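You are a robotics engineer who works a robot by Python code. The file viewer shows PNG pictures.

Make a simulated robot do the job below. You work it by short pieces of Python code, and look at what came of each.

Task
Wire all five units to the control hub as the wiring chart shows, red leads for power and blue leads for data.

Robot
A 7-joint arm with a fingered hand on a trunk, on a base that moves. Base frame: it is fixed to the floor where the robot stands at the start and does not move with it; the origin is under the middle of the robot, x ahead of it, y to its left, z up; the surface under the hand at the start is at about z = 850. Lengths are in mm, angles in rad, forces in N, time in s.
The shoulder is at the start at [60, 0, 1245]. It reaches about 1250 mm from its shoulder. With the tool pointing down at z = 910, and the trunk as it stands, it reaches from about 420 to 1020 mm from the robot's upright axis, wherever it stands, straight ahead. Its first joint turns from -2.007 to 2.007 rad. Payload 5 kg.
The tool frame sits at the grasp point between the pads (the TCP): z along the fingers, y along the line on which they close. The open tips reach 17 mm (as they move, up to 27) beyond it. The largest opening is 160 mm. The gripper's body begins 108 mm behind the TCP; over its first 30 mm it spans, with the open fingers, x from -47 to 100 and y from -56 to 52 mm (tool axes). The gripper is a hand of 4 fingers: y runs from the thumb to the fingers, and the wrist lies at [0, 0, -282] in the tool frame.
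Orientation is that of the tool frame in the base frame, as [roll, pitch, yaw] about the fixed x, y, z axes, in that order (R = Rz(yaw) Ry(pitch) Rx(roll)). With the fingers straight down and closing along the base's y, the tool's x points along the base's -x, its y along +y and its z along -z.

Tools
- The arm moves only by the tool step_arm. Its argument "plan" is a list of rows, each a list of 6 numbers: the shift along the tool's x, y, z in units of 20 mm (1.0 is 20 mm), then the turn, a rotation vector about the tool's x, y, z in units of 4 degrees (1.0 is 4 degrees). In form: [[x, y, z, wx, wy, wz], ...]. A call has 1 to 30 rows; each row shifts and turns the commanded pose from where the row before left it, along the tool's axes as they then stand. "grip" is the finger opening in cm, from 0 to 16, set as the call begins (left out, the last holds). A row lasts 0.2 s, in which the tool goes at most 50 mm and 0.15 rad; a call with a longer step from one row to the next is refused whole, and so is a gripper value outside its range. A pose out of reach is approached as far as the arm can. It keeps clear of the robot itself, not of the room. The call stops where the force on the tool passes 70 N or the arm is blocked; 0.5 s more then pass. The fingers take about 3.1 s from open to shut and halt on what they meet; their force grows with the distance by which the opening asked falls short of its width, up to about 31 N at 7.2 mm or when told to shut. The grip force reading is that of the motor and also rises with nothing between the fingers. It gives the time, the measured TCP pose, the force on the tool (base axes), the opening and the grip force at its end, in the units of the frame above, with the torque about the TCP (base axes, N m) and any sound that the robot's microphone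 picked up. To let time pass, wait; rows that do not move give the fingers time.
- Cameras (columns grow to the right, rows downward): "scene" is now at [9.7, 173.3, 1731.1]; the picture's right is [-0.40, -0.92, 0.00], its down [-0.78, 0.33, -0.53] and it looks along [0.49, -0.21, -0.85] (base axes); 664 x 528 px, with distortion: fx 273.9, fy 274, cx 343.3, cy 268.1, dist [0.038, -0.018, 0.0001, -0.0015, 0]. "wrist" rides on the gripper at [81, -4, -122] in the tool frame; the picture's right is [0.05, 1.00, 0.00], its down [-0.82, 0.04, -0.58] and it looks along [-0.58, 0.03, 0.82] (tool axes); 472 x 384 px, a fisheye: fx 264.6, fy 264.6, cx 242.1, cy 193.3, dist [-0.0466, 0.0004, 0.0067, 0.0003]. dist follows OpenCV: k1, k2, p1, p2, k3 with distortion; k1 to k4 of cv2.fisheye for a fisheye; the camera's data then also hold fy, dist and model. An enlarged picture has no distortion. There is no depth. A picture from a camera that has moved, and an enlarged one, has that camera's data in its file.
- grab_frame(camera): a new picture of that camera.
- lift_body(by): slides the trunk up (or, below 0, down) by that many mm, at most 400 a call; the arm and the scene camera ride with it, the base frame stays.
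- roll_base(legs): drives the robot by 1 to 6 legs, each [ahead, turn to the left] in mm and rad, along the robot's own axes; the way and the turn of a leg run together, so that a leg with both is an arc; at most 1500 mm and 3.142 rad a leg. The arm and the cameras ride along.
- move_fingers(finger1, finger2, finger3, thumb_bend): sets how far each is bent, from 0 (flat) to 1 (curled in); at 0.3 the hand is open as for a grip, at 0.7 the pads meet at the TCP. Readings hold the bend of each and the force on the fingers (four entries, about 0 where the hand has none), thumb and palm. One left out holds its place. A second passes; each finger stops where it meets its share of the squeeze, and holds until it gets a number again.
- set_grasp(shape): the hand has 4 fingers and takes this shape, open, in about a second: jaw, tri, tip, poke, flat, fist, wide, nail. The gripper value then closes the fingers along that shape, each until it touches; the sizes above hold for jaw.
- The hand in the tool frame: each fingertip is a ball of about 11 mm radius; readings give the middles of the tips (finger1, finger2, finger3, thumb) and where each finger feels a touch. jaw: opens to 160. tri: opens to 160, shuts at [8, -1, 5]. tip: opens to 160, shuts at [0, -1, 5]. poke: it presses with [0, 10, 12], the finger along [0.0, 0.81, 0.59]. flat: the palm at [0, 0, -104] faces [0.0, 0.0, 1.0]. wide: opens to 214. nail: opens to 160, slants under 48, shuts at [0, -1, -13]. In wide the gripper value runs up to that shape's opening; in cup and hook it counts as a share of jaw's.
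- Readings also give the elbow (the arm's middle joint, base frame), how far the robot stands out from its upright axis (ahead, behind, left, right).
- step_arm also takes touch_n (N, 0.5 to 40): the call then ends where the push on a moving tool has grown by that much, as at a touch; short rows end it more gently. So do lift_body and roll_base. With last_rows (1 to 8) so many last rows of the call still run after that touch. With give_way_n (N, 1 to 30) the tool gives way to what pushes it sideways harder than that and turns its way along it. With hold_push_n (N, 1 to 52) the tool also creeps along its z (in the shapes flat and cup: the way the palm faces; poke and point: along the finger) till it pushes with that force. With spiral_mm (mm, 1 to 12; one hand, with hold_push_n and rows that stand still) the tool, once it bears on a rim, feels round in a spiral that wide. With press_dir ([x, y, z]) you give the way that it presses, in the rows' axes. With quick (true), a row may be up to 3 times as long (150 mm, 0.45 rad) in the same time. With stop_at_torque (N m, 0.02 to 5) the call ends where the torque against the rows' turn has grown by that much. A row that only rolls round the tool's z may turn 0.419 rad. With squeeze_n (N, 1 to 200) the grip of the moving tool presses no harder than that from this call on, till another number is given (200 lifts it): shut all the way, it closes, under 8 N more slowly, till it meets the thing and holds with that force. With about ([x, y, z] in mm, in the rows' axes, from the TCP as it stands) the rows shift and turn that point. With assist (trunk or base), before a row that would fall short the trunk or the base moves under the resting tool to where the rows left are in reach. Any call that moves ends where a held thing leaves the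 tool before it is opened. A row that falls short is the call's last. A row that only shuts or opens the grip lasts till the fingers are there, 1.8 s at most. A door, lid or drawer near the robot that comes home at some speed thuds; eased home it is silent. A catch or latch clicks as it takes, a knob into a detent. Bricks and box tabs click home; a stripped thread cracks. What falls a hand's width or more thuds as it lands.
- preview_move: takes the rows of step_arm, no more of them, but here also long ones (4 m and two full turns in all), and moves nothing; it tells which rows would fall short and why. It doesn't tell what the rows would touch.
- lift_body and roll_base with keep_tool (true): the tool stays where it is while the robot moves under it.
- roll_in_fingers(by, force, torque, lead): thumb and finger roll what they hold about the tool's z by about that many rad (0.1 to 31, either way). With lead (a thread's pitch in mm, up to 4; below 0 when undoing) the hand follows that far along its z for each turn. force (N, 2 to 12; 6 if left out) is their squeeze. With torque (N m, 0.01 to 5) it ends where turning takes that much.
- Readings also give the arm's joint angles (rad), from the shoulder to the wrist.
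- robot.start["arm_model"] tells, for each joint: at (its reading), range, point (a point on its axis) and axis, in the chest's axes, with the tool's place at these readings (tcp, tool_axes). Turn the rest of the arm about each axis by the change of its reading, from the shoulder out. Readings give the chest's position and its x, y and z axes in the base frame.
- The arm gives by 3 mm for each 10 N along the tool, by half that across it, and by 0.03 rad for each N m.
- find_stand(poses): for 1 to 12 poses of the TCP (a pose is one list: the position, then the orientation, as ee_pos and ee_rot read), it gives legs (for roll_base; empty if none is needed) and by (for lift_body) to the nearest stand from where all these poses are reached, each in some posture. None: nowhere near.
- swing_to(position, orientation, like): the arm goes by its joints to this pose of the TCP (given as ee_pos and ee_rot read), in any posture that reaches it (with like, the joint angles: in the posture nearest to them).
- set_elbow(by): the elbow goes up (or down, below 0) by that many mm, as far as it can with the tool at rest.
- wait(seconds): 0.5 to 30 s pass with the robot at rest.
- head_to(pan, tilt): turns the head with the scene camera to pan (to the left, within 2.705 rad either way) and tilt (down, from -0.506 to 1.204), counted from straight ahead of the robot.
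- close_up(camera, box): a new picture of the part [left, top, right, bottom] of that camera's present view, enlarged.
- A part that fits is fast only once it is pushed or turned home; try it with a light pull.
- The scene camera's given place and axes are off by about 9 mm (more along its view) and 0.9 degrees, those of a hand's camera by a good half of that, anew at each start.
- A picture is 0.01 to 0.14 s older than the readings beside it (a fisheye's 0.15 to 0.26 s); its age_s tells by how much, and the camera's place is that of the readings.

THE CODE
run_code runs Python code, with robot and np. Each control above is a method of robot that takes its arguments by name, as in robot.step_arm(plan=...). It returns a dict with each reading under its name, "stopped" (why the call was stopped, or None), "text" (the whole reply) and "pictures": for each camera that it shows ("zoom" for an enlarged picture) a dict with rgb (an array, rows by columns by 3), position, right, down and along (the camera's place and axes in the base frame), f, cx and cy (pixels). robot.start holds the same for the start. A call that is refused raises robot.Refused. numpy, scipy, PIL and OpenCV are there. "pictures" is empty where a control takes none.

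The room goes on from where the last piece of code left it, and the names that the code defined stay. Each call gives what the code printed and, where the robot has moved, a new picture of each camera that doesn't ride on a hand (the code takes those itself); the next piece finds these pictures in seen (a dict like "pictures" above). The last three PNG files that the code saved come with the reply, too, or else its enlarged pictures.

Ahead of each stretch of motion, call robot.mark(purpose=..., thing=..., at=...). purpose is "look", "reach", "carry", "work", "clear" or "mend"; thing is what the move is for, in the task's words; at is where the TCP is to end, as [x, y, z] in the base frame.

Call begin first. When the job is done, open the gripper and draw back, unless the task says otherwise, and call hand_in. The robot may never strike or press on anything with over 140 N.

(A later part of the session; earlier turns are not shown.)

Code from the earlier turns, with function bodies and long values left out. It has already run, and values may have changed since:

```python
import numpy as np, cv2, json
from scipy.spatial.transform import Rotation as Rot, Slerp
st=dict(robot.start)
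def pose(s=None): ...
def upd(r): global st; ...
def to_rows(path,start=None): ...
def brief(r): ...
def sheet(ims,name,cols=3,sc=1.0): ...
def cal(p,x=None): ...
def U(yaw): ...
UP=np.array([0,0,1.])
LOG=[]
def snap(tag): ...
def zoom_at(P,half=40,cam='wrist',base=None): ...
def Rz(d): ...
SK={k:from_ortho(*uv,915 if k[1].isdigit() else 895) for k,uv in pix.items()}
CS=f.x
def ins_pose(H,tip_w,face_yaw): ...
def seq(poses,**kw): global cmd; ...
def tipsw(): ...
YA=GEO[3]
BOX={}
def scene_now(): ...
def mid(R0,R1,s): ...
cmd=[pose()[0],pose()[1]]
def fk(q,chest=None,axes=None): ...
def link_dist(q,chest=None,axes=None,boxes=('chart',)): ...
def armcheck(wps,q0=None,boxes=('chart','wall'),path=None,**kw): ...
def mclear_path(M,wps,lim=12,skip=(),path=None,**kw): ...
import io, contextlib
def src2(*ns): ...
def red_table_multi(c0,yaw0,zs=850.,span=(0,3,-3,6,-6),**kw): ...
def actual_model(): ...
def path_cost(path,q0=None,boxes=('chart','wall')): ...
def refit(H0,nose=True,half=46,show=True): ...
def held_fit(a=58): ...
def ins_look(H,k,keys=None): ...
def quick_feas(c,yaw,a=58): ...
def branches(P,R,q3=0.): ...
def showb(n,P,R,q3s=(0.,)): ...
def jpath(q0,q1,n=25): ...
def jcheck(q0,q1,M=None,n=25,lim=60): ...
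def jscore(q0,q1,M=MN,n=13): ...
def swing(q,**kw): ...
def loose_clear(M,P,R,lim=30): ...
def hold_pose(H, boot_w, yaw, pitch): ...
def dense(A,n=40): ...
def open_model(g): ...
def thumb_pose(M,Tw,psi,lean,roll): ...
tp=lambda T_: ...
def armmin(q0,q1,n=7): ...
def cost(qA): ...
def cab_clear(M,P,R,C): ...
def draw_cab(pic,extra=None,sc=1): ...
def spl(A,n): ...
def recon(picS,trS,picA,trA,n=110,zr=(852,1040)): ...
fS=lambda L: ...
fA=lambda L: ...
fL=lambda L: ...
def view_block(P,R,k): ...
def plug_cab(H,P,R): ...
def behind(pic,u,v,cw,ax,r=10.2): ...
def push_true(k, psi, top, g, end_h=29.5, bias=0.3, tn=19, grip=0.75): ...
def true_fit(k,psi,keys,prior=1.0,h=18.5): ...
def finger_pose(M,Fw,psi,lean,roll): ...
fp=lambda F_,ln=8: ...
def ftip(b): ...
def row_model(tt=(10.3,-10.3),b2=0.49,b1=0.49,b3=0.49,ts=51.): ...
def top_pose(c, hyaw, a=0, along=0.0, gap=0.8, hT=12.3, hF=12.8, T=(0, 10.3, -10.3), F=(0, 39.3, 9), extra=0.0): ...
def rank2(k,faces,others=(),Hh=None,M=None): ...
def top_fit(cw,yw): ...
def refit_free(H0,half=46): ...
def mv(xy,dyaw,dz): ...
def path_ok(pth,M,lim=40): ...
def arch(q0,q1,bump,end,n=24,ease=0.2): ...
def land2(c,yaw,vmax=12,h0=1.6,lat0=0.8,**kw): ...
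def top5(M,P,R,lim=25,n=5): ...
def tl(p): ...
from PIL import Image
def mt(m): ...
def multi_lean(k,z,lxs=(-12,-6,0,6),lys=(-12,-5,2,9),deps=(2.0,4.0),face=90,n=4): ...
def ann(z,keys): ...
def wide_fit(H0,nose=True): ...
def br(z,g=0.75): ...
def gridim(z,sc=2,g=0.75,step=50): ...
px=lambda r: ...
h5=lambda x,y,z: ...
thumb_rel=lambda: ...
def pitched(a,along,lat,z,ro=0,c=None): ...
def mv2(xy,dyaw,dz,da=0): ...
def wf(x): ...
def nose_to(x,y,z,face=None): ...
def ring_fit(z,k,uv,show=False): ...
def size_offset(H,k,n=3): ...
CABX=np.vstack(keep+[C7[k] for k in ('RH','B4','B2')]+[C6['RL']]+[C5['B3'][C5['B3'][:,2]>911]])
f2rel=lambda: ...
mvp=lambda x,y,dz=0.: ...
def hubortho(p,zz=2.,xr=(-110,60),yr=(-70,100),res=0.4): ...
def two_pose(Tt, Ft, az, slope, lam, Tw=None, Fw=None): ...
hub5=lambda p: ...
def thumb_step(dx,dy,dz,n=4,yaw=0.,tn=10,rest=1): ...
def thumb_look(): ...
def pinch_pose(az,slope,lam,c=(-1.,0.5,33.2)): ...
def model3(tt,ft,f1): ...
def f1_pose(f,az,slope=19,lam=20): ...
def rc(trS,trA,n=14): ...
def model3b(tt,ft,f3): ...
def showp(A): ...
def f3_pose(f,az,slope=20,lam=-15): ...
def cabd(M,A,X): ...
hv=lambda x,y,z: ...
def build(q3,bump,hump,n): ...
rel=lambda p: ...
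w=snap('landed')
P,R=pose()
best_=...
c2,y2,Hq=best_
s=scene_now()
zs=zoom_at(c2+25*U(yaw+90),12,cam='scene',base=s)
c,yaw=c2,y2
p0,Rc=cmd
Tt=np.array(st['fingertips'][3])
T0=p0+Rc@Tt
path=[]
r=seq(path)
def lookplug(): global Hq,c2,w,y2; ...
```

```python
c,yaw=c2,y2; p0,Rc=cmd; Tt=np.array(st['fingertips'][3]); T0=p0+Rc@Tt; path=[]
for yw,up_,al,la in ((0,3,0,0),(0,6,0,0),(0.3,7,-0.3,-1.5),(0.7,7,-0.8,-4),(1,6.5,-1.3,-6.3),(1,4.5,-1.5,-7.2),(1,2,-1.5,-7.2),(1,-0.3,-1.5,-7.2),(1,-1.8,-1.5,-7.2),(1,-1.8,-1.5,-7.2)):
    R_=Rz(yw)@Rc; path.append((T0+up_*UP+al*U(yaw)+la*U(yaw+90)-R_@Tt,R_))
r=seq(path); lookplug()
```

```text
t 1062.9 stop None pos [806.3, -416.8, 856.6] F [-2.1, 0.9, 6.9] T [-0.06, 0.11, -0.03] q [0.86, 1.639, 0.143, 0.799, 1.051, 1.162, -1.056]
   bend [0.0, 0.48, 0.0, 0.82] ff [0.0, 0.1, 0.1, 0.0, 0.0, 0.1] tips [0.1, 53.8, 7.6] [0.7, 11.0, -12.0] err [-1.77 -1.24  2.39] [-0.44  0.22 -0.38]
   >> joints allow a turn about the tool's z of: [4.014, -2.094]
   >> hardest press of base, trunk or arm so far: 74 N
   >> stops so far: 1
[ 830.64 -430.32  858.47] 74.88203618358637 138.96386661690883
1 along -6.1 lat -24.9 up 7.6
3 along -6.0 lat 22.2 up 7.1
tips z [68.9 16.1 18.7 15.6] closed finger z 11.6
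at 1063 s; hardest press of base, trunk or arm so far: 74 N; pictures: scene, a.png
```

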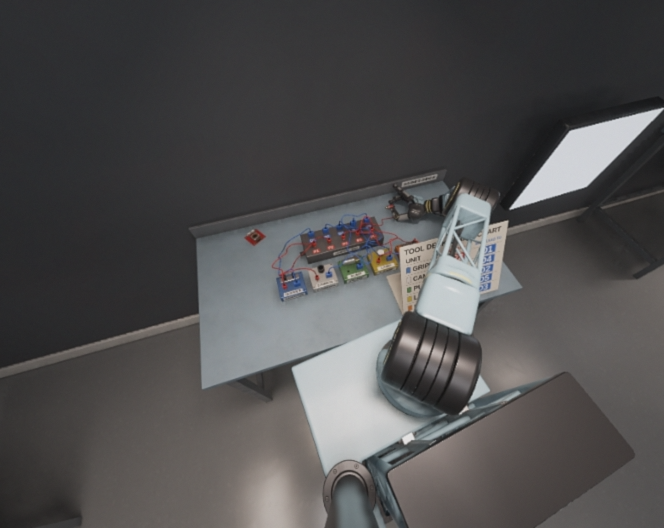

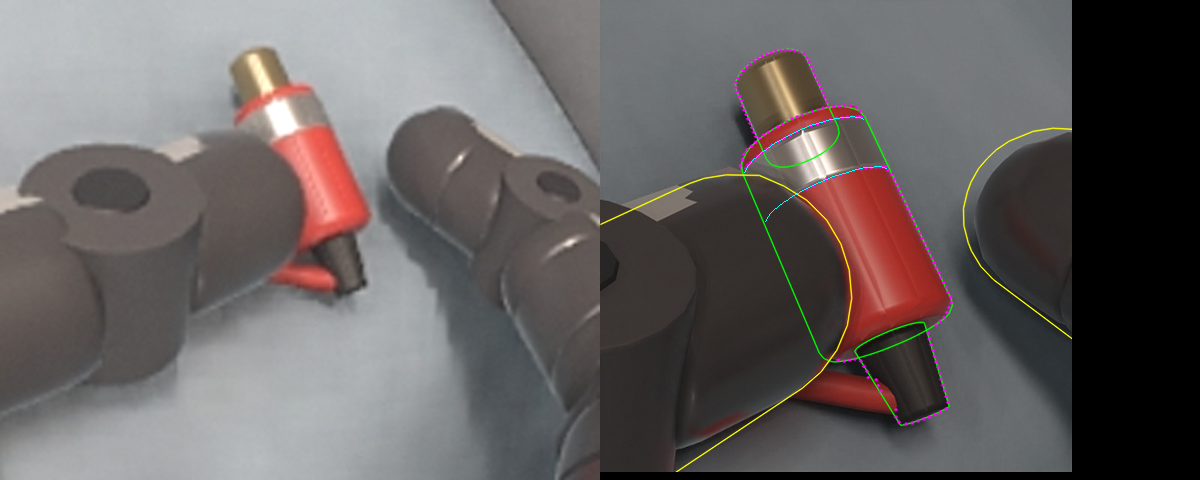

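```python
c,yaw=c2,y2; p0,Rc=cmd; K=tipsw()[3]+22*U(yaw+90)-6*U(yaw)-12*UP-(pose()[0]-p0); path=[]
for s_ in (0.4,0.8,1,1):
    Q_=Rz(3*s_)@Rot.from_rotvec(np.radians(1.1*s_)*U(yaw)).as_matrix(); path.append((K+Q_@(p0-K)+UP*0.3*s_,Q_@Rc))
r=seq(path); P,R=pose(); print('tips z',(tipsw()[:,2]-850).round(1),'closed finger z %.1f'%((P+R@[0,38.8,9.2])[2]-850))
r=upd(robot.move_fingers(finger2=0.66)); brief(r)
w=snap('grip'); H=held_fit(); sheet([w,H['im']],'a.png',2)
```

```text
t 1063.8 stop None pos [806.0, -415.3, 856.8] F [-2.4, 1.7, 5.9] T [-0.08, 0.06, -0.03] q [0.843, 1.676, 0.12, 0.698, 1.009, 1.239, -0.997]
   bend [0.0, 0.48, 0.0, 0.82] ff [0.1, 0.0, 0.1, 0.1, 0.0, 0.0] tips [0.1, 53.8, 7.6] [0.3, 12.2, -11.7] err [-1.38 -0.83  2.62] [-0.46  0.33 -0.06]
   >> joints allow a turn about the tool's z of: [4.014, -2.094]
   >> hardest press of base, trunk or arm so far: 74 N
   >> stops so far: 1
tips z [66.8 15.2 16.7 15.5] closed finger z 11.0
t 1065.1 stop None pos [807.2, -419.1, 857.6] F [-0.72, -0.61, 6.22] T [-0.14, -0.03, -0.01] q [0.845, 1.676, 0.12, 0.696, 1.009, 1.241, -1.0]
   bend [0.0, 0.55, 0.0, 0.8] ff [0.1, 5.8, 0.0, 0.0, 6.0, 0.1] tips [0.1, 38.1, 8.8] [-0.3, 8.9, -8.5] err [-0.18 -4.63  3.42] [-0.41  0.01 -0.03]
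   >> touch: [-, [-1.6, 31.4, 7.2], -, [-2.8, 17.9, -1.5]]
   >> hardest press of base, trunk or arm so far: 74 N
   >> stops so far: 1
inl 98 c [-2.75 22.75  6.83] tip [10.38 13.48 25.59] a 57.9 side 0.1
contact (off-centre deg, axial deg, dist) [(20.3, 3.2, 7.1), (14.9, 3.0, 11.7)] forces 5.8 6.0 span 33.9 opening 105.8
   offset d 5.5 back 3.9
at 1066 s; hardest press of base, trunk or arm so far: 74 N; pictures: scene, a.png
```

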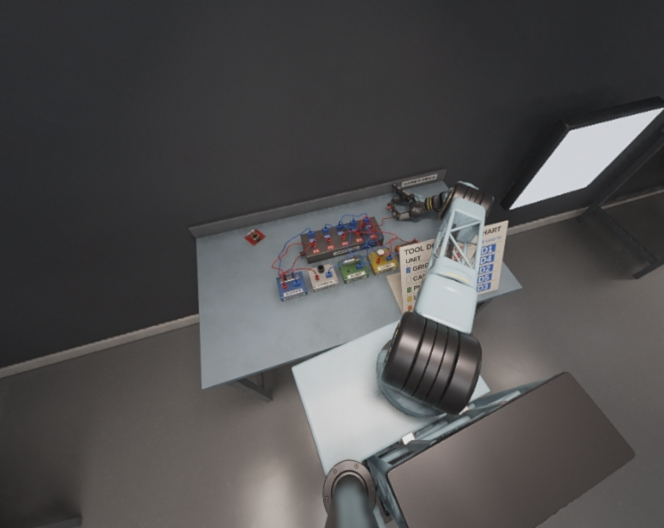

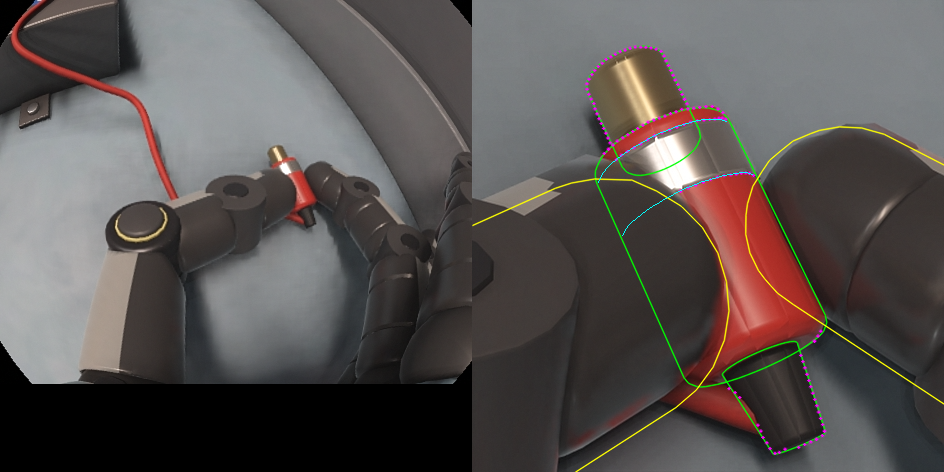

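```python
p0,Rc=cmd
robot.mark(purpose='carry',thing='red lead to the pump power socket',at=[float(v) for v in ins_pose(H,SK['Up']+12*UP,135)[0]])
r=seq([(p0+UP*u_+np.array([0.3,-2.8,0])*s_,Rc) for u_,s_ in ((1.2,0.5),(2.8,1),(4.5,1),(7,1),(10.5,1),(14,1),(14,1))])
w=snap('lifted'); H=wide_fit(H); sheet([w,H['im']],'a.png',2)
```

```text
t 1067.7 stop None pos [806.7, -419.1, 868.2] F [-1.0, -0.1, -0.4] T [-0.01, 0.01, -0.02] q [0.846, 1.653, 0.122, 0.721, 1.007, 1.241, -0.997]
   bend [0.0, 0.57, 0.0, 0.79] ff [0.0, 2.8, 0.0, 0.0, 2.9, 0.0] tips [-0.6, 35.1, 9.9] [0.0, 4.8, -5.8] err [-0.98 -1.83  0.02] [-0.24  0.25  0.12]
   >> touch: [-, [-1.3, 26.5, 6.5], -, [-2.4, 13.2, 0.1]]
   >> joints allow a turn about the tool's z of: [4.014, -2.094]
   >> hardest press of base, trunk or arm so far: 74 N
   >> stops so far: 1
inl 101 c [-3.67 19.13  8.67] tip [ 9.44 10.83 27.9 ] a 57.9 side 2.6
contact (off-centre deg, axial deg, dist) [(7.6, -0.8, 9.3), (14.3, 2.7, 10.5)] forces 2.8 2.9 span 34.1 opening 110.1
   offset d 6.1 back 3.6
at 1068 s; hardest press of base, trunk or arm so far: 74 N; pictures: scene, a.png
```

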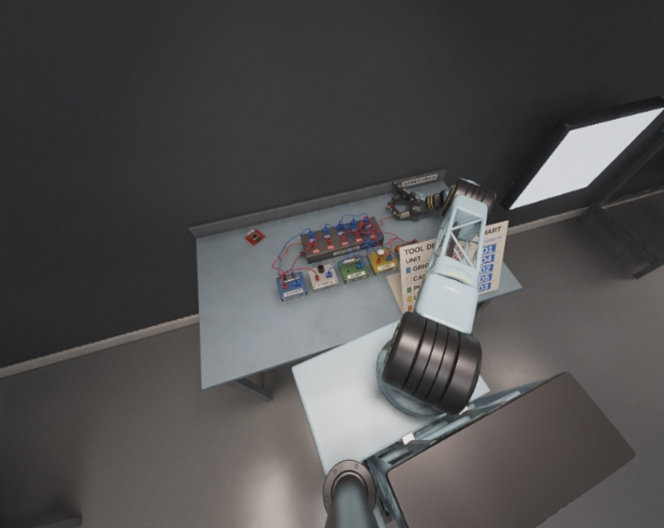

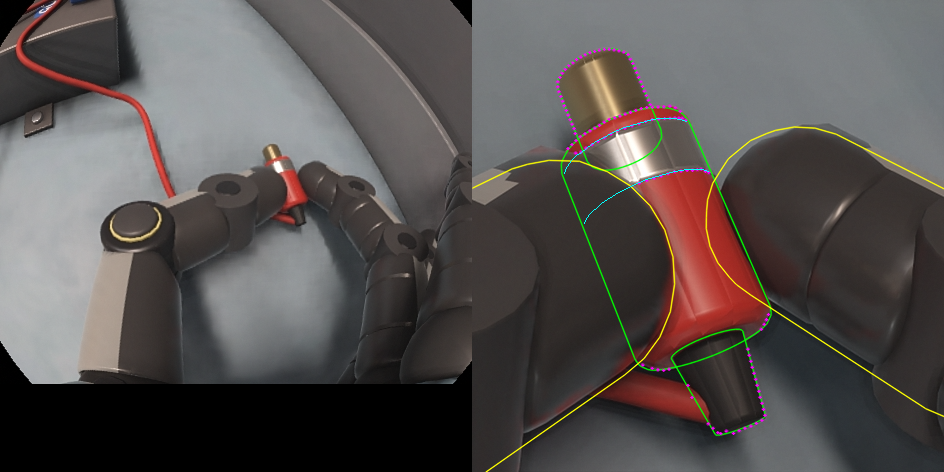

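```python
r=upd(robot.move_fingers(finger2=0.66)); brief(r)
w=snap('g'); H=wide_fit(H); sheet([w,H['im']],'a.png',2); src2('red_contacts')
```

```text
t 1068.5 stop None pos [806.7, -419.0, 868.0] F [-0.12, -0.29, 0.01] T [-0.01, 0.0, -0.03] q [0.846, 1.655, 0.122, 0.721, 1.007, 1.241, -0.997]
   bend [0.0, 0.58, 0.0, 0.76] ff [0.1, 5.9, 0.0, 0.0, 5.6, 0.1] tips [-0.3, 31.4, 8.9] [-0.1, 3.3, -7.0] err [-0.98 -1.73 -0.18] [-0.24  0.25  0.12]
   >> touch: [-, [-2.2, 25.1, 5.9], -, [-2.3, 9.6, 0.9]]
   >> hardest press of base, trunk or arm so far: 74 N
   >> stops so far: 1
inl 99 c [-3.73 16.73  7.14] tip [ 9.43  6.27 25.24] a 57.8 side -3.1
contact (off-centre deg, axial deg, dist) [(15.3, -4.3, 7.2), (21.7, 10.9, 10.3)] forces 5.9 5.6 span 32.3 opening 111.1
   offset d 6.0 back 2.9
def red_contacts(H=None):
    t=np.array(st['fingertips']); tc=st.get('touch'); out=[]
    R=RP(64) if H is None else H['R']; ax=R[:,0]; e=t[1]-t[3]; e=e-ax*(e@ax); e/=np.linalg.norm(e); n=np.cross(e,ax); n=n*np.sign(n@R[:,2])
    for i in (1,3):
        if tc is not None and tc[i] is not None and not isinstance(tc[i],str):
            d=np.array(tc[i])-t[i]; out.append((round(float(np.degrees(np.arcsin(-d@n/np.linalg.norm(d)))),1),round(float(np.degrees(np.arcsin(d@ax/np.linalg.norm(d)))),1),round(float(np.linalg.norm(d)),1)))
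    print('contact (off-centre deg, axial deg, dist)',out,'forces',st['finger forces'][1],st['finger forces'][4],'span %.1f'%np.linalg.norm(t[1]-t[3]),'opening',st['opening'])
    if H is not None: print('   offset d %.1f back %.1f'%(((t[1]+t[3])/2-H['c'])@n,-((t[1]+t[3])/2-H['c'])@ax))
at 1069 s; hardest press of base, trunk or arm so far: 74 N; pictures: scene, a.png
```

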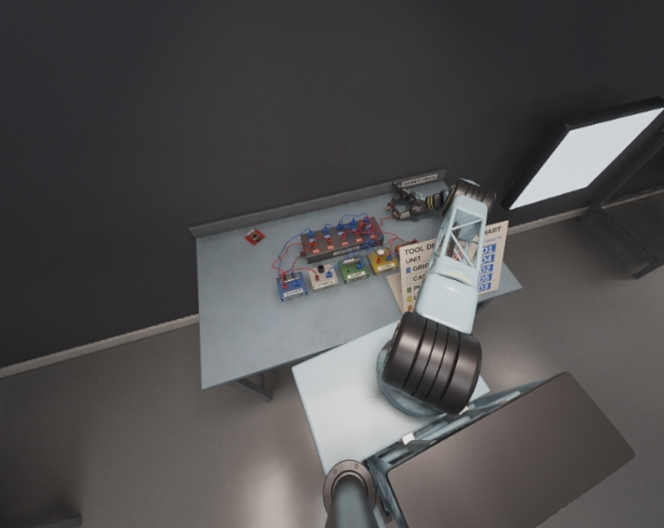

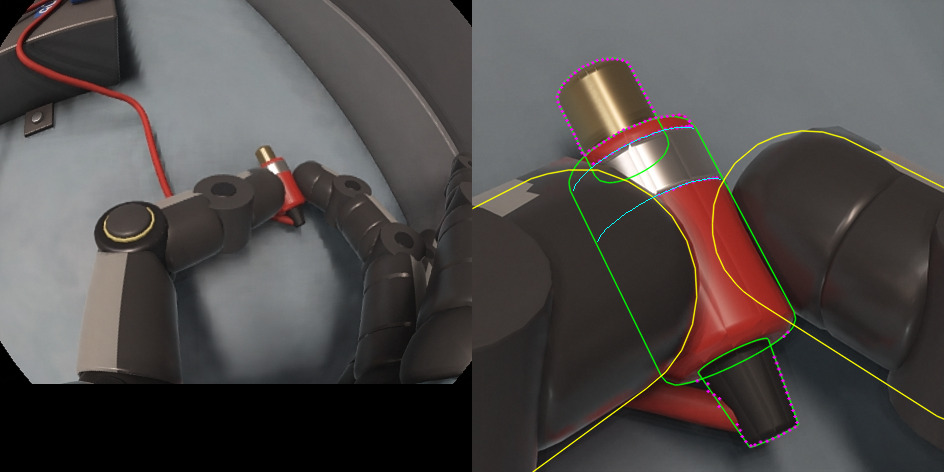

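```python
ims=[]
for i in [j for j,L in enumerate(LOG) if L['tag'] in ('g','lifted','top carried')][-9:]:
    L=LOG[i]; im=cv2.resize(br(L['w'],0.75)[130:250,220:350],None,fx=3,fy=3,interpolation=cv2.INTER_CUBIC); cv2.putText(im,'%d %s %.1f'%(i,L['tag'],np.linalg.norm(L['tips'][1]-L['tips'][3])),(5,20),0,0.6,(255,255,0),2); ims.append(im)
sheet(ims,'a.png',3)
Mh=actual_model(); 
rank2('Up',list(range(-30,16,5))+list(range(115,161,5)),Hh=H,M=Mh); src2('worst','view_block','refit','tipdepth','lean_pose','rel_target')
```

```text
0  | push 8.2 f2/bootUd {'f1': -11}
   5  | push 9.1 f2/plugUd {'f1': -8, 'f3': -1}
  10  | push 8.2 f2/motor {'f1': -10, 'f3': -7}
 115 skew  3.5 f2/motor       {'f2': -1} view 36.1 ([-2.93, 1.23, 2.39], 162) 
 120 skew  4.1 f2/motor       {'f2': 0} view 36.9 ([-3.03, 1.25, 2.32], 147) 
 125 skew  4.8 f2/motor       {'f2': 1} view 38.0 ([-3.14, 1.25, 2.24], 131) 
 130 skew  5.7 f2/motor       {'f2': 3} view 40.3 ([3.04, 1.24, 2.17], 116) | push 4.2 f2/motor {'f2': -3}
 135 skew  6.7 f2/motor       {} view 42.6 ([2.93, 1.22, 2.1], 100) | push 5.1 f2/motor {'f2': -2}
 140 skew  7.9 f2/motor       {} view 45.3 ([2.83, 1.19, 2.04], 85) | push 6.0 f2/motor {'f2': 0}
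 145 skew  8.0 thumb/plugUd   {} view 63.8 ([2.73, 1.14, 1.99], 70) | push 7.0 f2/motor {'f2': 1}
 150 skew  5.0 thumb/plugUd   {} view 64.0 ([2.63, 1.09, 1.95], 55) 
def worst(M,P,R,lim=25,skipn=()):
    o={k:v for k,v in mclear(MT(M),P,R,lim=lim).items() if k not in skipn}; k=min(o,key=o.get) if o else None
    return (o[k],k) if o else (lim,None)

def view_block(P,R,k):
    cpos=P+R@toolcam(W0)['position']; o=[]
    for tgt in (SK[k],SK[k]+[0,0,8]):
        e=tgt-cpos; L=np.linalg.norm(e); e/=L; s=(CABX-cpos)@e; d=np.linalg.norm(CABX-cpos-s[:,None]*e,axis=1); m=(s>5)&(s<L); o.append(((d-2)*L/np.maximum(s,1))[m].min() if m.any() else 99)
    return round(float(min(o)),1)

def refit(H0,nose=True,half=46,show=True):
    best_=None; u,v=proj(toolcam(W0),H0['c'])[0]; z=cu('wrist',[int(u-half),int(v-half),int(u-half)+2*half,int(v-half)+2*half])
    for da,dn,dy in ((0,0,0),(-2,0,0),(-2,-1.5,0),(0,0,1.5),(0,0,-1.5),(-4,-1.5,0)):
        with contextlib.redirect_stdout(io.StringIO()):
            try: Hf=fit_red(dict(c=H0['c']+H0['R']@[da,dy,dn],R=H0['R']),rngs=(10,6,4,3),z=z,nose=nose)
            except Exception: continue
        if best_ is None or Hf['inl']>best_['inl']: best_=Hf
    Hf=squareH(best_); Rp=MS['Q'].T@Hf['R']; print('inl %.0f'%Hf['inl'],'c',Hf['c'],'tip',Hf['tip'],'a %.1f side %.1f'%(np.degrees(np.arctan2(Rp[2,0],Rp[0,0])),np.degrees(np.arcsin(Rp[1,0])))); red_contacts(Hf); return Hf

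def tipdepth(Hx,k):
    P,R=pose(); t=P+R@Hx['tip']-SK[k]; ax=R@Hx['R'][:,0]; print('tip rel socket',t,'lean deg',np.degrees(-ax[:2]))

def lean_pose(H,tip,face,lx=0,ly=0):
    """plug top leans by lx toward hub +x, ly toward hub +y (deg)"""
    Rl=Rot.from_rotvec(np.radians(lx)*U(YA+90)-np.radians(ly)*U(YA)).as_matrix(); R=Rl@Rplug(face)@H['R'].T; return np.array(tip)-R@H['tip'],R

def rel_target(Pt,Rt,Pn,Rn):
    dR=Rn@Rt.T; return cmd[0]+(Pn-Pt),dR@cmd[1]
at 1069 s; hardest press of base, trunk or arm so far: 74 N; pictures: a.png
```

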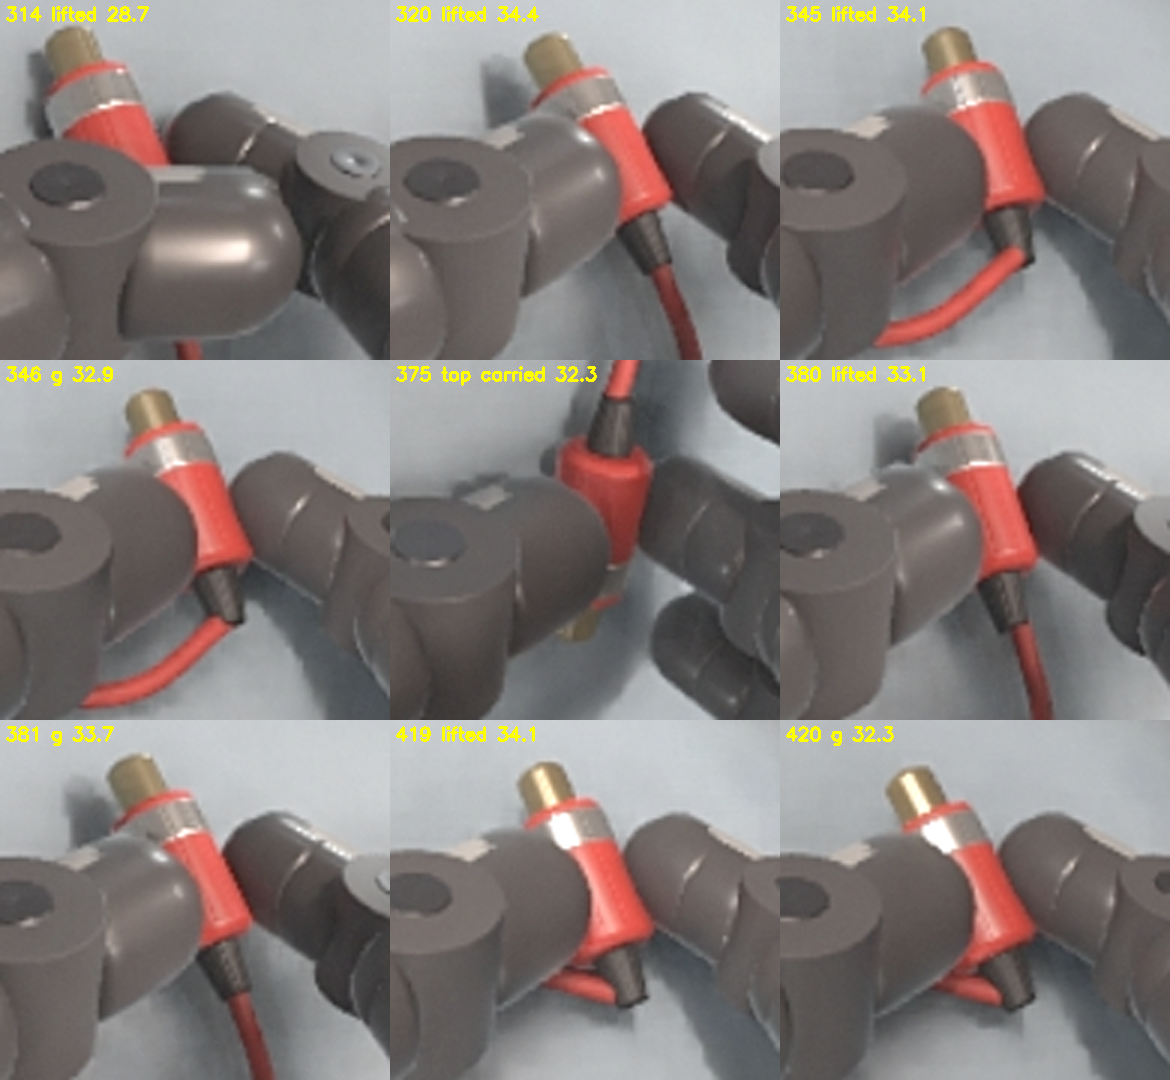

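```python
face=133.
Pi,Ri=ins_pose(H,SK['Up']+13*UP,face); q0=np.array(st['joint angles']); tip0=cmd[0]+cmd[1]@H['tip']
TW=np.array([tip0,tip0+[-6,8,45],[800,-365,975],[752,-290,1018],[724,-205,1022],[690,-138,1005],[628,-98,965],[575,-77,922],SK['Up']+13*UP])
def carry(q3,bump,s_end,n=44,s_beg=0.05):
    q1=branches(Pi,Ri,q3)[1]; tw=spl(TW,400); u=np.linspace(0,1,n+1)[1:]; u=np.interp(u,[0,0.07,0.16,0.82,0.92,1],[0,0.022,0.09,0.885,0.97,1]); Ra=fk(q0)[3]; Rb=fk(q1)[3]; out=[]
    for s in u:
        t=np.clip((s-s_beg)/(s_end-s_beg),0,1); t=t-np.sin(2*np.pi*t)/(2*np.pi)*0.5; R_=fk(q0+(q1-q0)*t+np.array(bump)*np.sin(np.pi*t))[3]
        dR=Rot.from_rotvec((1-t)*Rot.from_matrix(cmd[1]@Ra.T).as_rotvec()+t*Rot.from_matrix(Ri@Rb.T).as_rotvec()).as_matrix(); R_=dR@R_
        p=np.array([np.interp(s*399,np.arange(400),tw[:,k]) for k in range(3)]); out.append((p-R_@H['tip'],R_))
    return out
print(branches(Pi,Ri,0.)[1].round(2))
for s_end in (0.75,0.9):
    pth=carry(0.,np.zeros(7),s_end); c_,qs,dm=path_cost(pth); print(s_end,c_,dm); print(qs[::4].round(2)); print(qs[-1].round(2)); path_ok(pth,Mh,lim=30)
```

```text
[ 0.26  1.14  0.    2.48 -0.17 -1.22 -1.01]
0.75 7.329006097493275 87
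[[ 0.85  1.64  0.13  0.74  1.01  1.24 -1.  ]
 [ 0.85  1.56  0.13  0.86  1.01  1.21 -1.03]
 [ 0.8   1.35  0.06  1.09  0.97  1.09 -1.  ]
 [ 0.62  1.11 -0.08  1.34  0.85  0.92 -0.91]
 [ 0.32  0.93 -0.25  1.59  0.63  0.65 -0.88]
 [ 0.12  0.8  -0.26  1.9   0.49  0.18 -1.05]
 [ 0.33  0.76  0.07  2.15  0.26 -0.32 -1.2 ]
 [ 0.48  0.83  0.22  2.3  -0.01 -0.65 -1.19]
 [ 0.51  0.93  0.23  2.4  -0.12 -0.88 -1.2 ]
 [ 0.5   1.03  0.22  2.46 -0.11 -1.04 -1.23]
 [ 0.49  1.12  0.2   2.48 -0.13 -1.15 -1.25]]
[ 0.49  1.16  0.19  2.48 -0.13 -1.18 -1.25]
arm axis distances {'fore/chart': (125, '1/44'), 'wdrum/chart': (87, '33/44')} end q [ 0.49  1.16  0.19  2.48 -0.13 -1.18 -1.25] elbow [ 483. -217. 1548.]
  max dq 0.14 max step 17 mm 0.13 rad {'f1/backboard': (20.2, '1/44'), 'f3/backboard': (20.3, '1/44'), 'f2/table': (13.5, '1/44'), 'f3/table': (21.2, '1/44'), 'thumb/table': (13.7, '1/44'), 'palm/table': (29.6, '1/44'), 'thumb/bootUd': (19.3, '40/44'), 'f2/motor': (8.4, '44/44'), 'thumb/motor': (23.5, '42/44'), 'thumb/plugUd': (18.1, '44/44'), 'f2/unitU': (27.4, '44/44'), 'thumb/unitU': (27.3, '44/44')}
0.9 6.0799877455392854 98
[[ 0.85  1.64  0.13  0.74  1.01  1.24 -1.  ]
 [ 0.85  1.56  0.13  0.85  1.01  1.21 -1.03]
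 [ 0.81  1.37  0.08  1.08  0.99  1.11 -1.01]
 [ 0.69  1.14 -0.01  1.33  0.91  0.96 -0.96]
 [ 0.46  0.96 -0.15  1.56  0.76  0.76 -0.9 ]
 [ 0.18  0.84 -0.28  1.77  0.58  0.47 -0.89]
 [ 0.05  0.77 -0.23  2.01  0.48  0.05 -1.02]
 [ 0.2   0.77  0.02  2.23  0.26 -0.4  -1.09]
 [ 0.32  0.87  0.11  2.39  0.01 -0.77 -1.07]
 [ 0.37  1.01  0.1   2.46 -0.15 -1.05 -1.1 ]
 [ 0.37  1.11  0.09  2.48 -0.15 -1.16 -1.12]]
[ 0.37  1.14  0.09  2.48 -0.15 -1.2  -1.12]
arm axis distances {'fore/chart': (125, '1/44'), 'wdrum/chart': (97, '36/44')} end q [ 0.37  1.14  0.09  2.48 -0.15 -1.2  -1.12] elbow [ 502. -167. 1555.]
  max dq 0.12 max step 17 mm 0.11 rad {'f1/backboard': (20.2, '1/44'), 'f3/backboard': (20.3, '1/44'), 'f2/table': (13.5, '1/44'), 'f3/table': (21.2, '1/44'), 'thumb/table': (13.7, '1/44'), 'palm/table': (29.6, '1/44'), 'thumb/bootUd': (19.3, '40/44'), 'f2/motor': (8.4, '44/44'), 'thumb/motor': (23.5, '42/44'), 'thumb/plugUd': (18.1, '44/44'), 'f2/unitU': (27.4, '44/44'), 'thumb/unitU': (27.3, '44/44')}
at 1069 s; hardest press of base, trunk or arm so far: 74 N; pictures: none, as the robot has not moved
```

```python
pth=carry(0.,np.zeros(7),0.9,n=46)
idx=np.unique(np.linspace(0,len(pth)-1,30).round().astype(int)); print(robot.preview_move(plan=to_rows([pth[i] for i in idx]))['text'].split('\n')[0])
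n1=29; print('tip at stop',pth[n1-1][0]+pth[n1-1][1]@H['tip'])
part=pth[:n1-1]+[(0.3*pth[n1-2][0]+0.7*pth[n1-1][0],mid(pth[n1-2][1],pth[n1-1][1],0.7)),pth[n1-1]]
r=seq(part)
w=snap('carry'); H2=refit(H); sheet([w,H2['im']],'a.png',2)
s=scene_now(); zs=zoom_at(h5(-30,50,40),42,cam='scene',base=s); Image.fromarray(gridim(zs)).save('b.png')
```

```text
every row is in reach
tip at stop [ 696.51 -146.19 1008.8 ]
t 1075.0 stop None pos [685.6, -152.8, 1031.3] F [-0.4, 0.8, -0.2] T [0.0, -0.02, 0.01] q [0.138, 0.756, -0.054, 2.166, 0.367, -0.26, -1.1]
   bend [0.0, 0.59, 0.0, 0.76] ff [0.0, 5.9, 0.1, 0.0, 5.7, 0.1] tips [-0.3, 31.4, 8.9] [-0.2, 3.2, -6.3] err [ 0.58 -0.46 -1.9 ] [-0.28  0.38 -0.22]
   >> touch: [-, [-1.8, 25.7, 6.4], -, [-1.4, 11.2, 0.1]]
   >> joints allow a turn about the tool's z of: [5.76, -4.189]
   >> hardest press of base, trunk or arm so far: 74 N
   >> stops so far: 1
inl 111 c [-3.62 16.34  6.73] tip [ 9.77  5.08 24.17] a 57.0 side -5.4
contact (off-centre deg, axial deg, dist) [(14.0, 0.2, 6.4), (11.1, 1.2, 10.3)] forces 5.9 5.7 span 32.0 opening 111.0
   offset d 5.7 back 2.4
at 1075 s; hardest press of base, trunk or arm so far: 74 N; pictures: scene, a.png, b.png
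```

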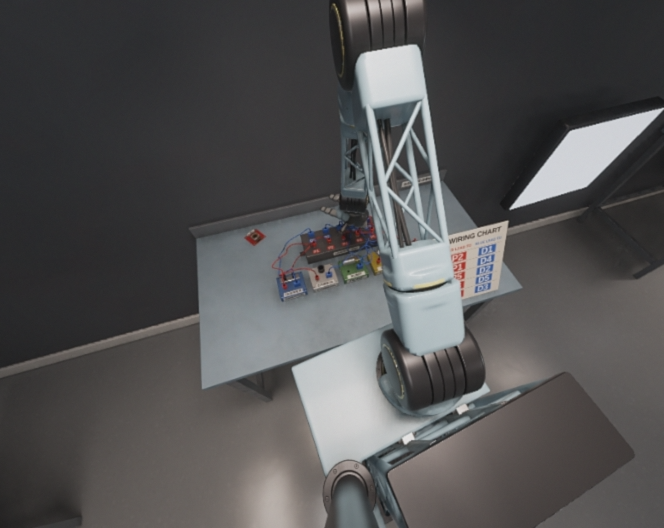

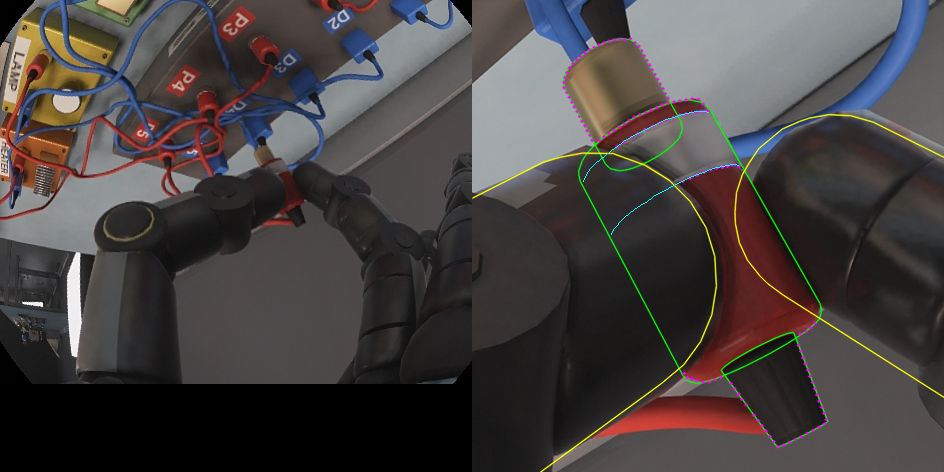

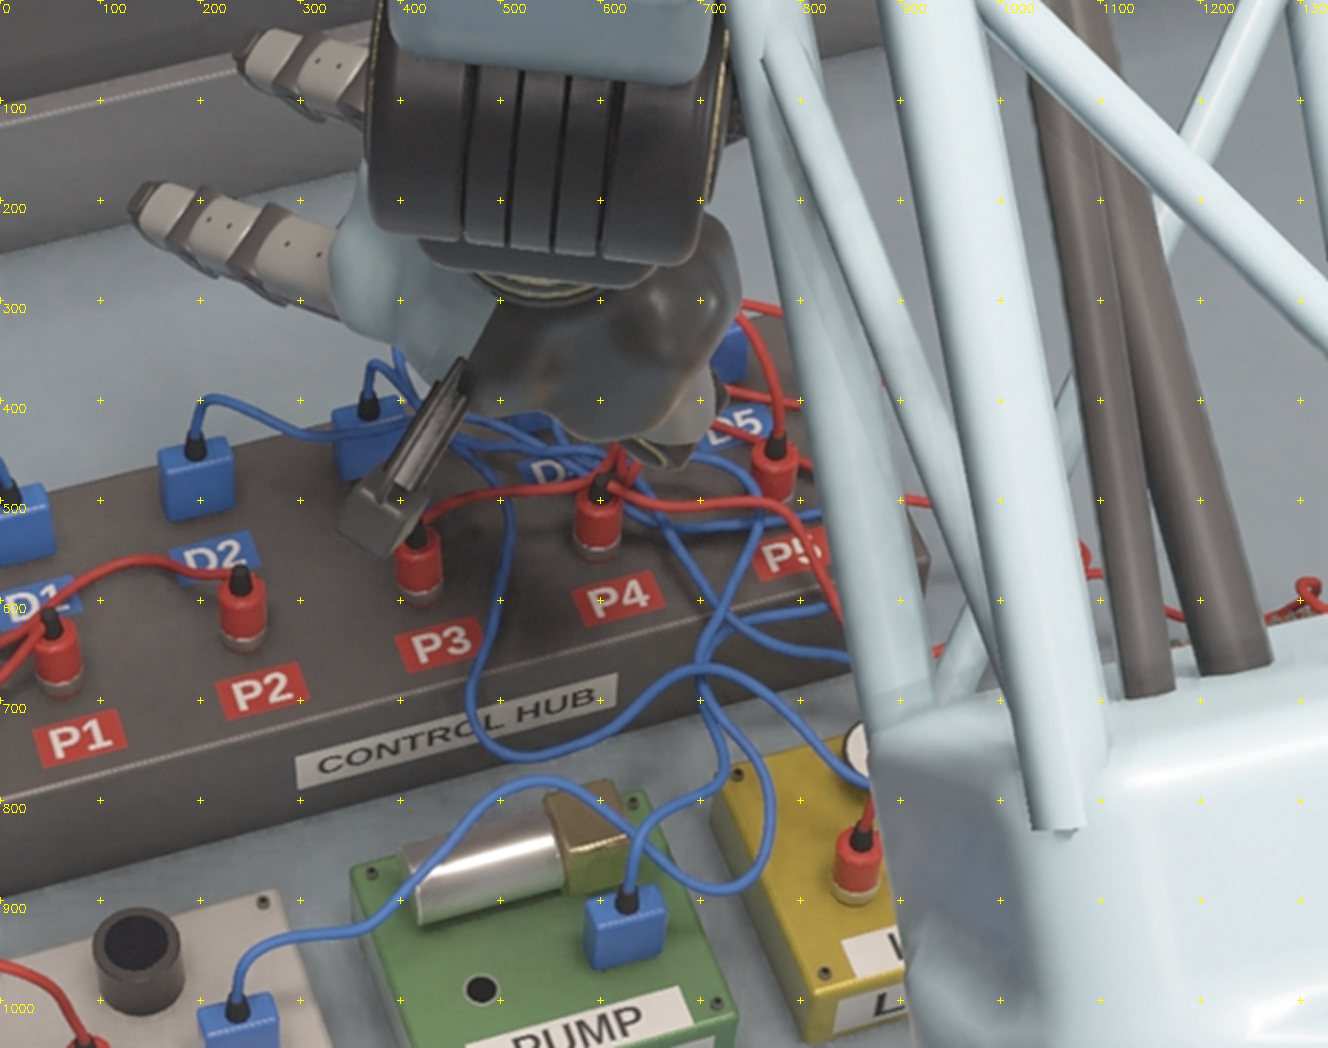

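```python
Hold=H; H=H2; Pi2,Ri2=ins_pose(H,SK['Up']+16*UP,face); rest_=pth[n1:]; dRf=Rot.from_matrix(Ri2@Ri.T).as_rotvec(); new=[]
for i,(p,R) in enumerate(rest_):
    s_=(i+1)/len(rest_); tip=p+R@Hold['tip']+UP*3*s_; R_=Rot.from_rotvec(dRf*s_).as_matrix()@R; new.append((tip-R_@(Hold['tip']*(1-s_)+H['tip']*s_),R_))
new=[(0.5*(cmd[0]+new[0][0]),mid(cmd[1],new[0][1],0.5))]+new
Mh=actual_model(); qs=path_ok(new,Mh,lim=20); print(robot.preview_move(plan=to_rows(new))['text'].split('\n')[0])
r=seq(new+[new[-1]]*2)
H,Pt,Rt=ins_look(H,'Up',keys=['Up']); print(link_dist(st['joint angles']))
```

```text
arm axis distances {'wdrum/chart': (96, '10/18')} end q [ 0.4   1.17  0.1   2.48 -0.19 -1.25 -1.12] elbow [ 501. -180. 1545.]
  max dq 0.10 max step 15 mm 0.06 rad {'f2/motor': (10.9, '18/18'), 'thumb/bootUd': (19.1, '14/18'), 'thumb/plugUd': (18.3, '18/18')}
every row is in reach
t 1079.0 stop None pos [542.4, -82.2, 921.5] F [0.58, 0.15, -0.12] T [0.02, 0.03, -0.02] q [0.403, 1.171, 0.103, 2.475, -0.188, -1.246, -1.133]
   bend [0.0, 0.59, 0.0, 0.76] ff [0.1, 5.9, 0.1, 0.1, 5.5, 0.0] tips [-0.3, 31.4, 8.9] [-0.2, 3.2, -6.3] err [ 1.1   0.14 -1.57] [ 0.02  0.12 -0.04]
   >> touch: [-, [-2.7, 24.4, 5.7], -, [-1.8, 11.2, 0.0]]
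   >> joints allow a turn about the tool's z of: [3.316, -3.316]
   >> hardest press of base, trunk or arm so far: 74 N
   >> stops so far: 1
inl 77 c [-3.82 16.19  7.05] tip [ 9.81  4.91 24.28] a 56.3 side -5.7
contact (off-centre deg, axial deg, dist) [(16.6, -2.6, 8.1), (12.7, -0.8, 10.3)] forces 5.9 5.5 span 32.0 opening 110.9
   offset d 6.1 back 2.5
Up [ 0.85 -2.01  0.  ] 0.17 60 1.17 True
TIP-SOCKET (hub axes) [-1.7   0.84 15.39] axis deg [-0.76  0.07] face 133.1 true-read [-2.64  1.03  1.2 ]
{'upper/chart': 414, 'elbow/chart': 419, 'fore/chart': 142, 'wdrum/chart': 115}
at 1079 s; hardest press of base, trunk or arm so far: 74 N; pictures: scene, a.png
```

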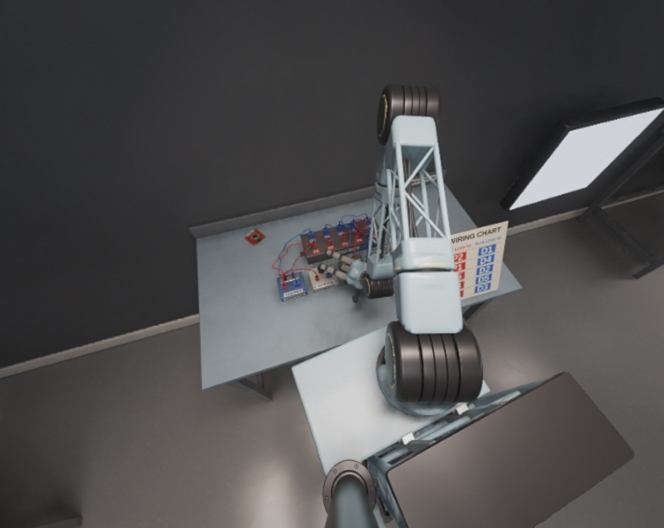

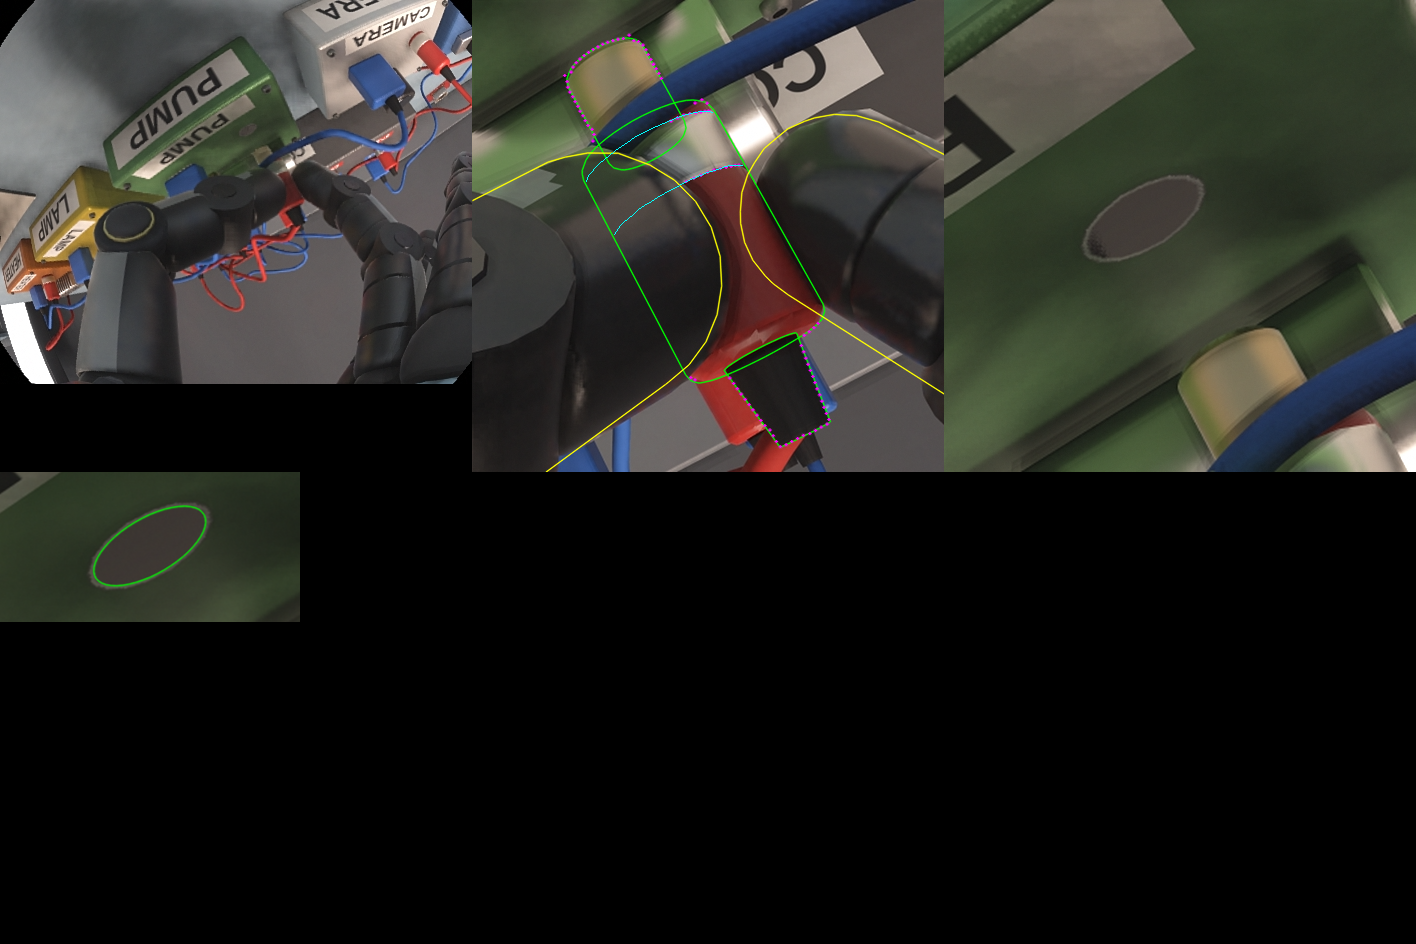

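```python
p0,Rc=cmd; b_=U(-30)
path=[(p0+b_*a_+UP*u_,Rc) for a_,u_ in ((1.5,2),(4,6),(7,11),(9,17),(10,23),(10,27),(10,27))]
print(mclear_path(Mh,None,path=path,lim=15)); qs=armcheck(None,path=path)
robot.mark(purpose='mend',thing='blue camera lead caught on the red plug',at=[float(v) for v in path[-1][0]])
r=seq(path)
w=snap('x'); z=zoom_at(SK['Up']+22*UP,70,base=cal(w)); sheet([w,br(z,0.65)],'a.png',2)
```

```text
{'f2/motor': (12.1, '1/7')}
arm axis distances {'wdrum/chart': (112, '3/7')} end q [ 0.41  1.1   0.11  2.5  -0.19 -1.2  -1.12] elbow [ 486. -181. 1581.]
t 1080.8 stop None pos [550.1, -88.5, 948.5] F [0.7, 0.0, 0.5] T [-0.03, -0.01, -0.01] q [0.407, 1.093, 0.103, 2.498, -0.19, -1.192, -1.117]
   bend [0.0, 0.59, 0.0, 0.76] ff [0.0, 5.8, 0.0, 0.1, 5.7, 0.1] tips [-0.3, 31.4, 8.9] [-0.2, 3.2, -6.3] err [ 0.14 -1.16 -1.57] [-0.08  0.16  0.07]
   >> touch: [-, [-2.8, 25.3, 6.1], -, [-2.3, 10.7, 0.7]]
   >> joints allow a turn about the tool's z of: [3.491, -3.316]
   >> hardest press of base, trunk or arm so far: 74 N
   >> stops so far: 1
at 1081 s; hardest press of base, trunk or arm so far: 74 N; pictures: scene, a.png
```

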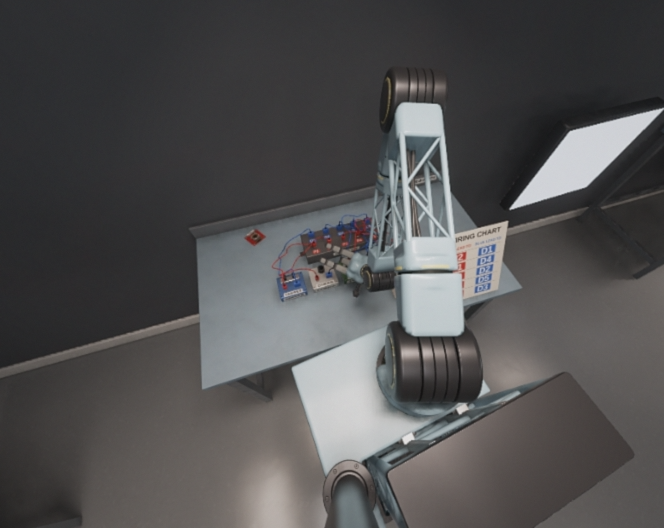

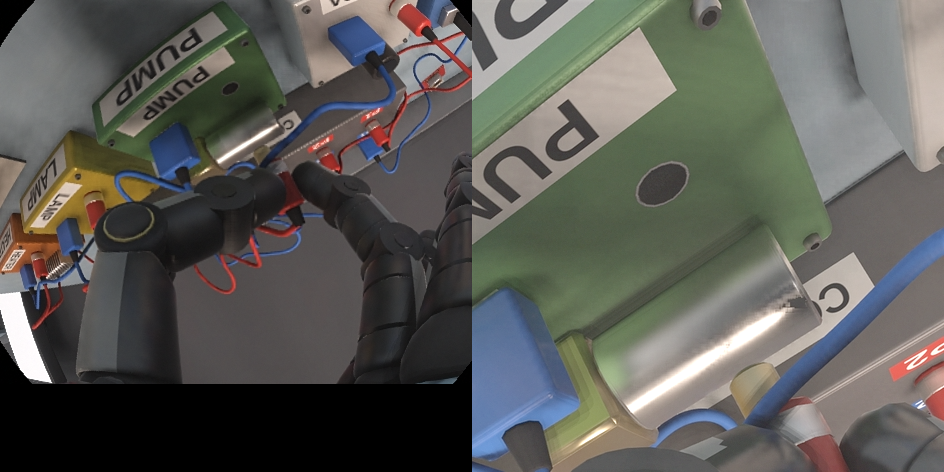

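```python
hubU=lambda p:((np.array(p)-SK['Up'])@Rz(YA)).round(1)
m=np.linalg.norm((CABX-SK['Up'])[:,:2],axis=1)<75; print([hubU(x).round(0).tolist() for x in CABX[m][::3]])
for n in ('motor','plugUd','bootUd','plugCd','bootCd'): print(n,hubU(BOX[n][0]),BOX[n][1])
P,R=pose(); print('tip',hubU(P+R@H['tip']),[hubU(t).tolist() for t in tipsw()])
z=zoom_at(P+R@H['c'],85,base=cal(w)); zwA=cal(z); Image.fromarray(gridim(z,g=0.6)).save('a.png')
s=scene_now(); zs=zoom_at(SK['Up']+30*UP,28,cam='scene',base=s); Image.fromarray(gridim(zs)).save('b.png'); zsA=cal(zs,CS)
```

```text
[[26.0, -70.0, 21.0], [29.0, -52.0, 32.0], [31.0, -45.0, 37.0], [36.0, -38.0, 41.0], [37.0, -35.0, 44.0], [38.0, -30.0, 46.0], [38.0, -26.0, 47.0], [37.0, -21.0, 47.0], [36.0, -16.0, 47.0], [34.0, -12.0, 46.0], [33.0, -8.0, 45.0], [31.0, -4.0, 44.0], [29.0, -0.0, 43.0], [26.0, 4.0, 43.0], [23.0, 8.0, 43.0], [22.0, 11.0, 40.0], [22.0, 15.0, 37.0], [22.0, 18.0, 33.0], [20.0, 22.0, 32.0], [18.0, 27.0, 32.0], [16.0, 31.0, 32.0], [15.0, 35.0, 32.0], [15.0, 40.0, 32.0], [15.0, 44.0, 32.0], [16.0, 48.0, 32.0], [18.0, 53.0, 32.0], [19.0, 57.0, 32.0], [20.0, 61.0, 32.0], [20.0, 66.0, 32.0], [19.0, 70.0, 32.0], [12.0, -67.0, 63.0], [7.0, -60.0, 55.0], [-0.0, -50.0, 43.0]]
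motor [ 38.1 -25.   14.1] [14. 40. 14.]
plugUd [ -0.  -50.1  14. ] [ 6.6 13.  14. ]
bootUd [ -0.  -50.1  34. ] [3.7 3.7 6. ]
plugCd [ 0. 85. 14.] [ 6.6 13.  14. ]
bootCd [ 0. 85. 34.] [3.7 3.7 6. ]
tip [ 9.3 -5.3 41.2] [[14.4, 101.9, 113.3], [14.6, 9.1, 69.6], [51.0, 65.7, 146.4], [-6.8, -14.7, 67.5]]
at 1081 s; hardest press of base, trunk or arm so far: 74 N; pictures: a.png, b.png
```

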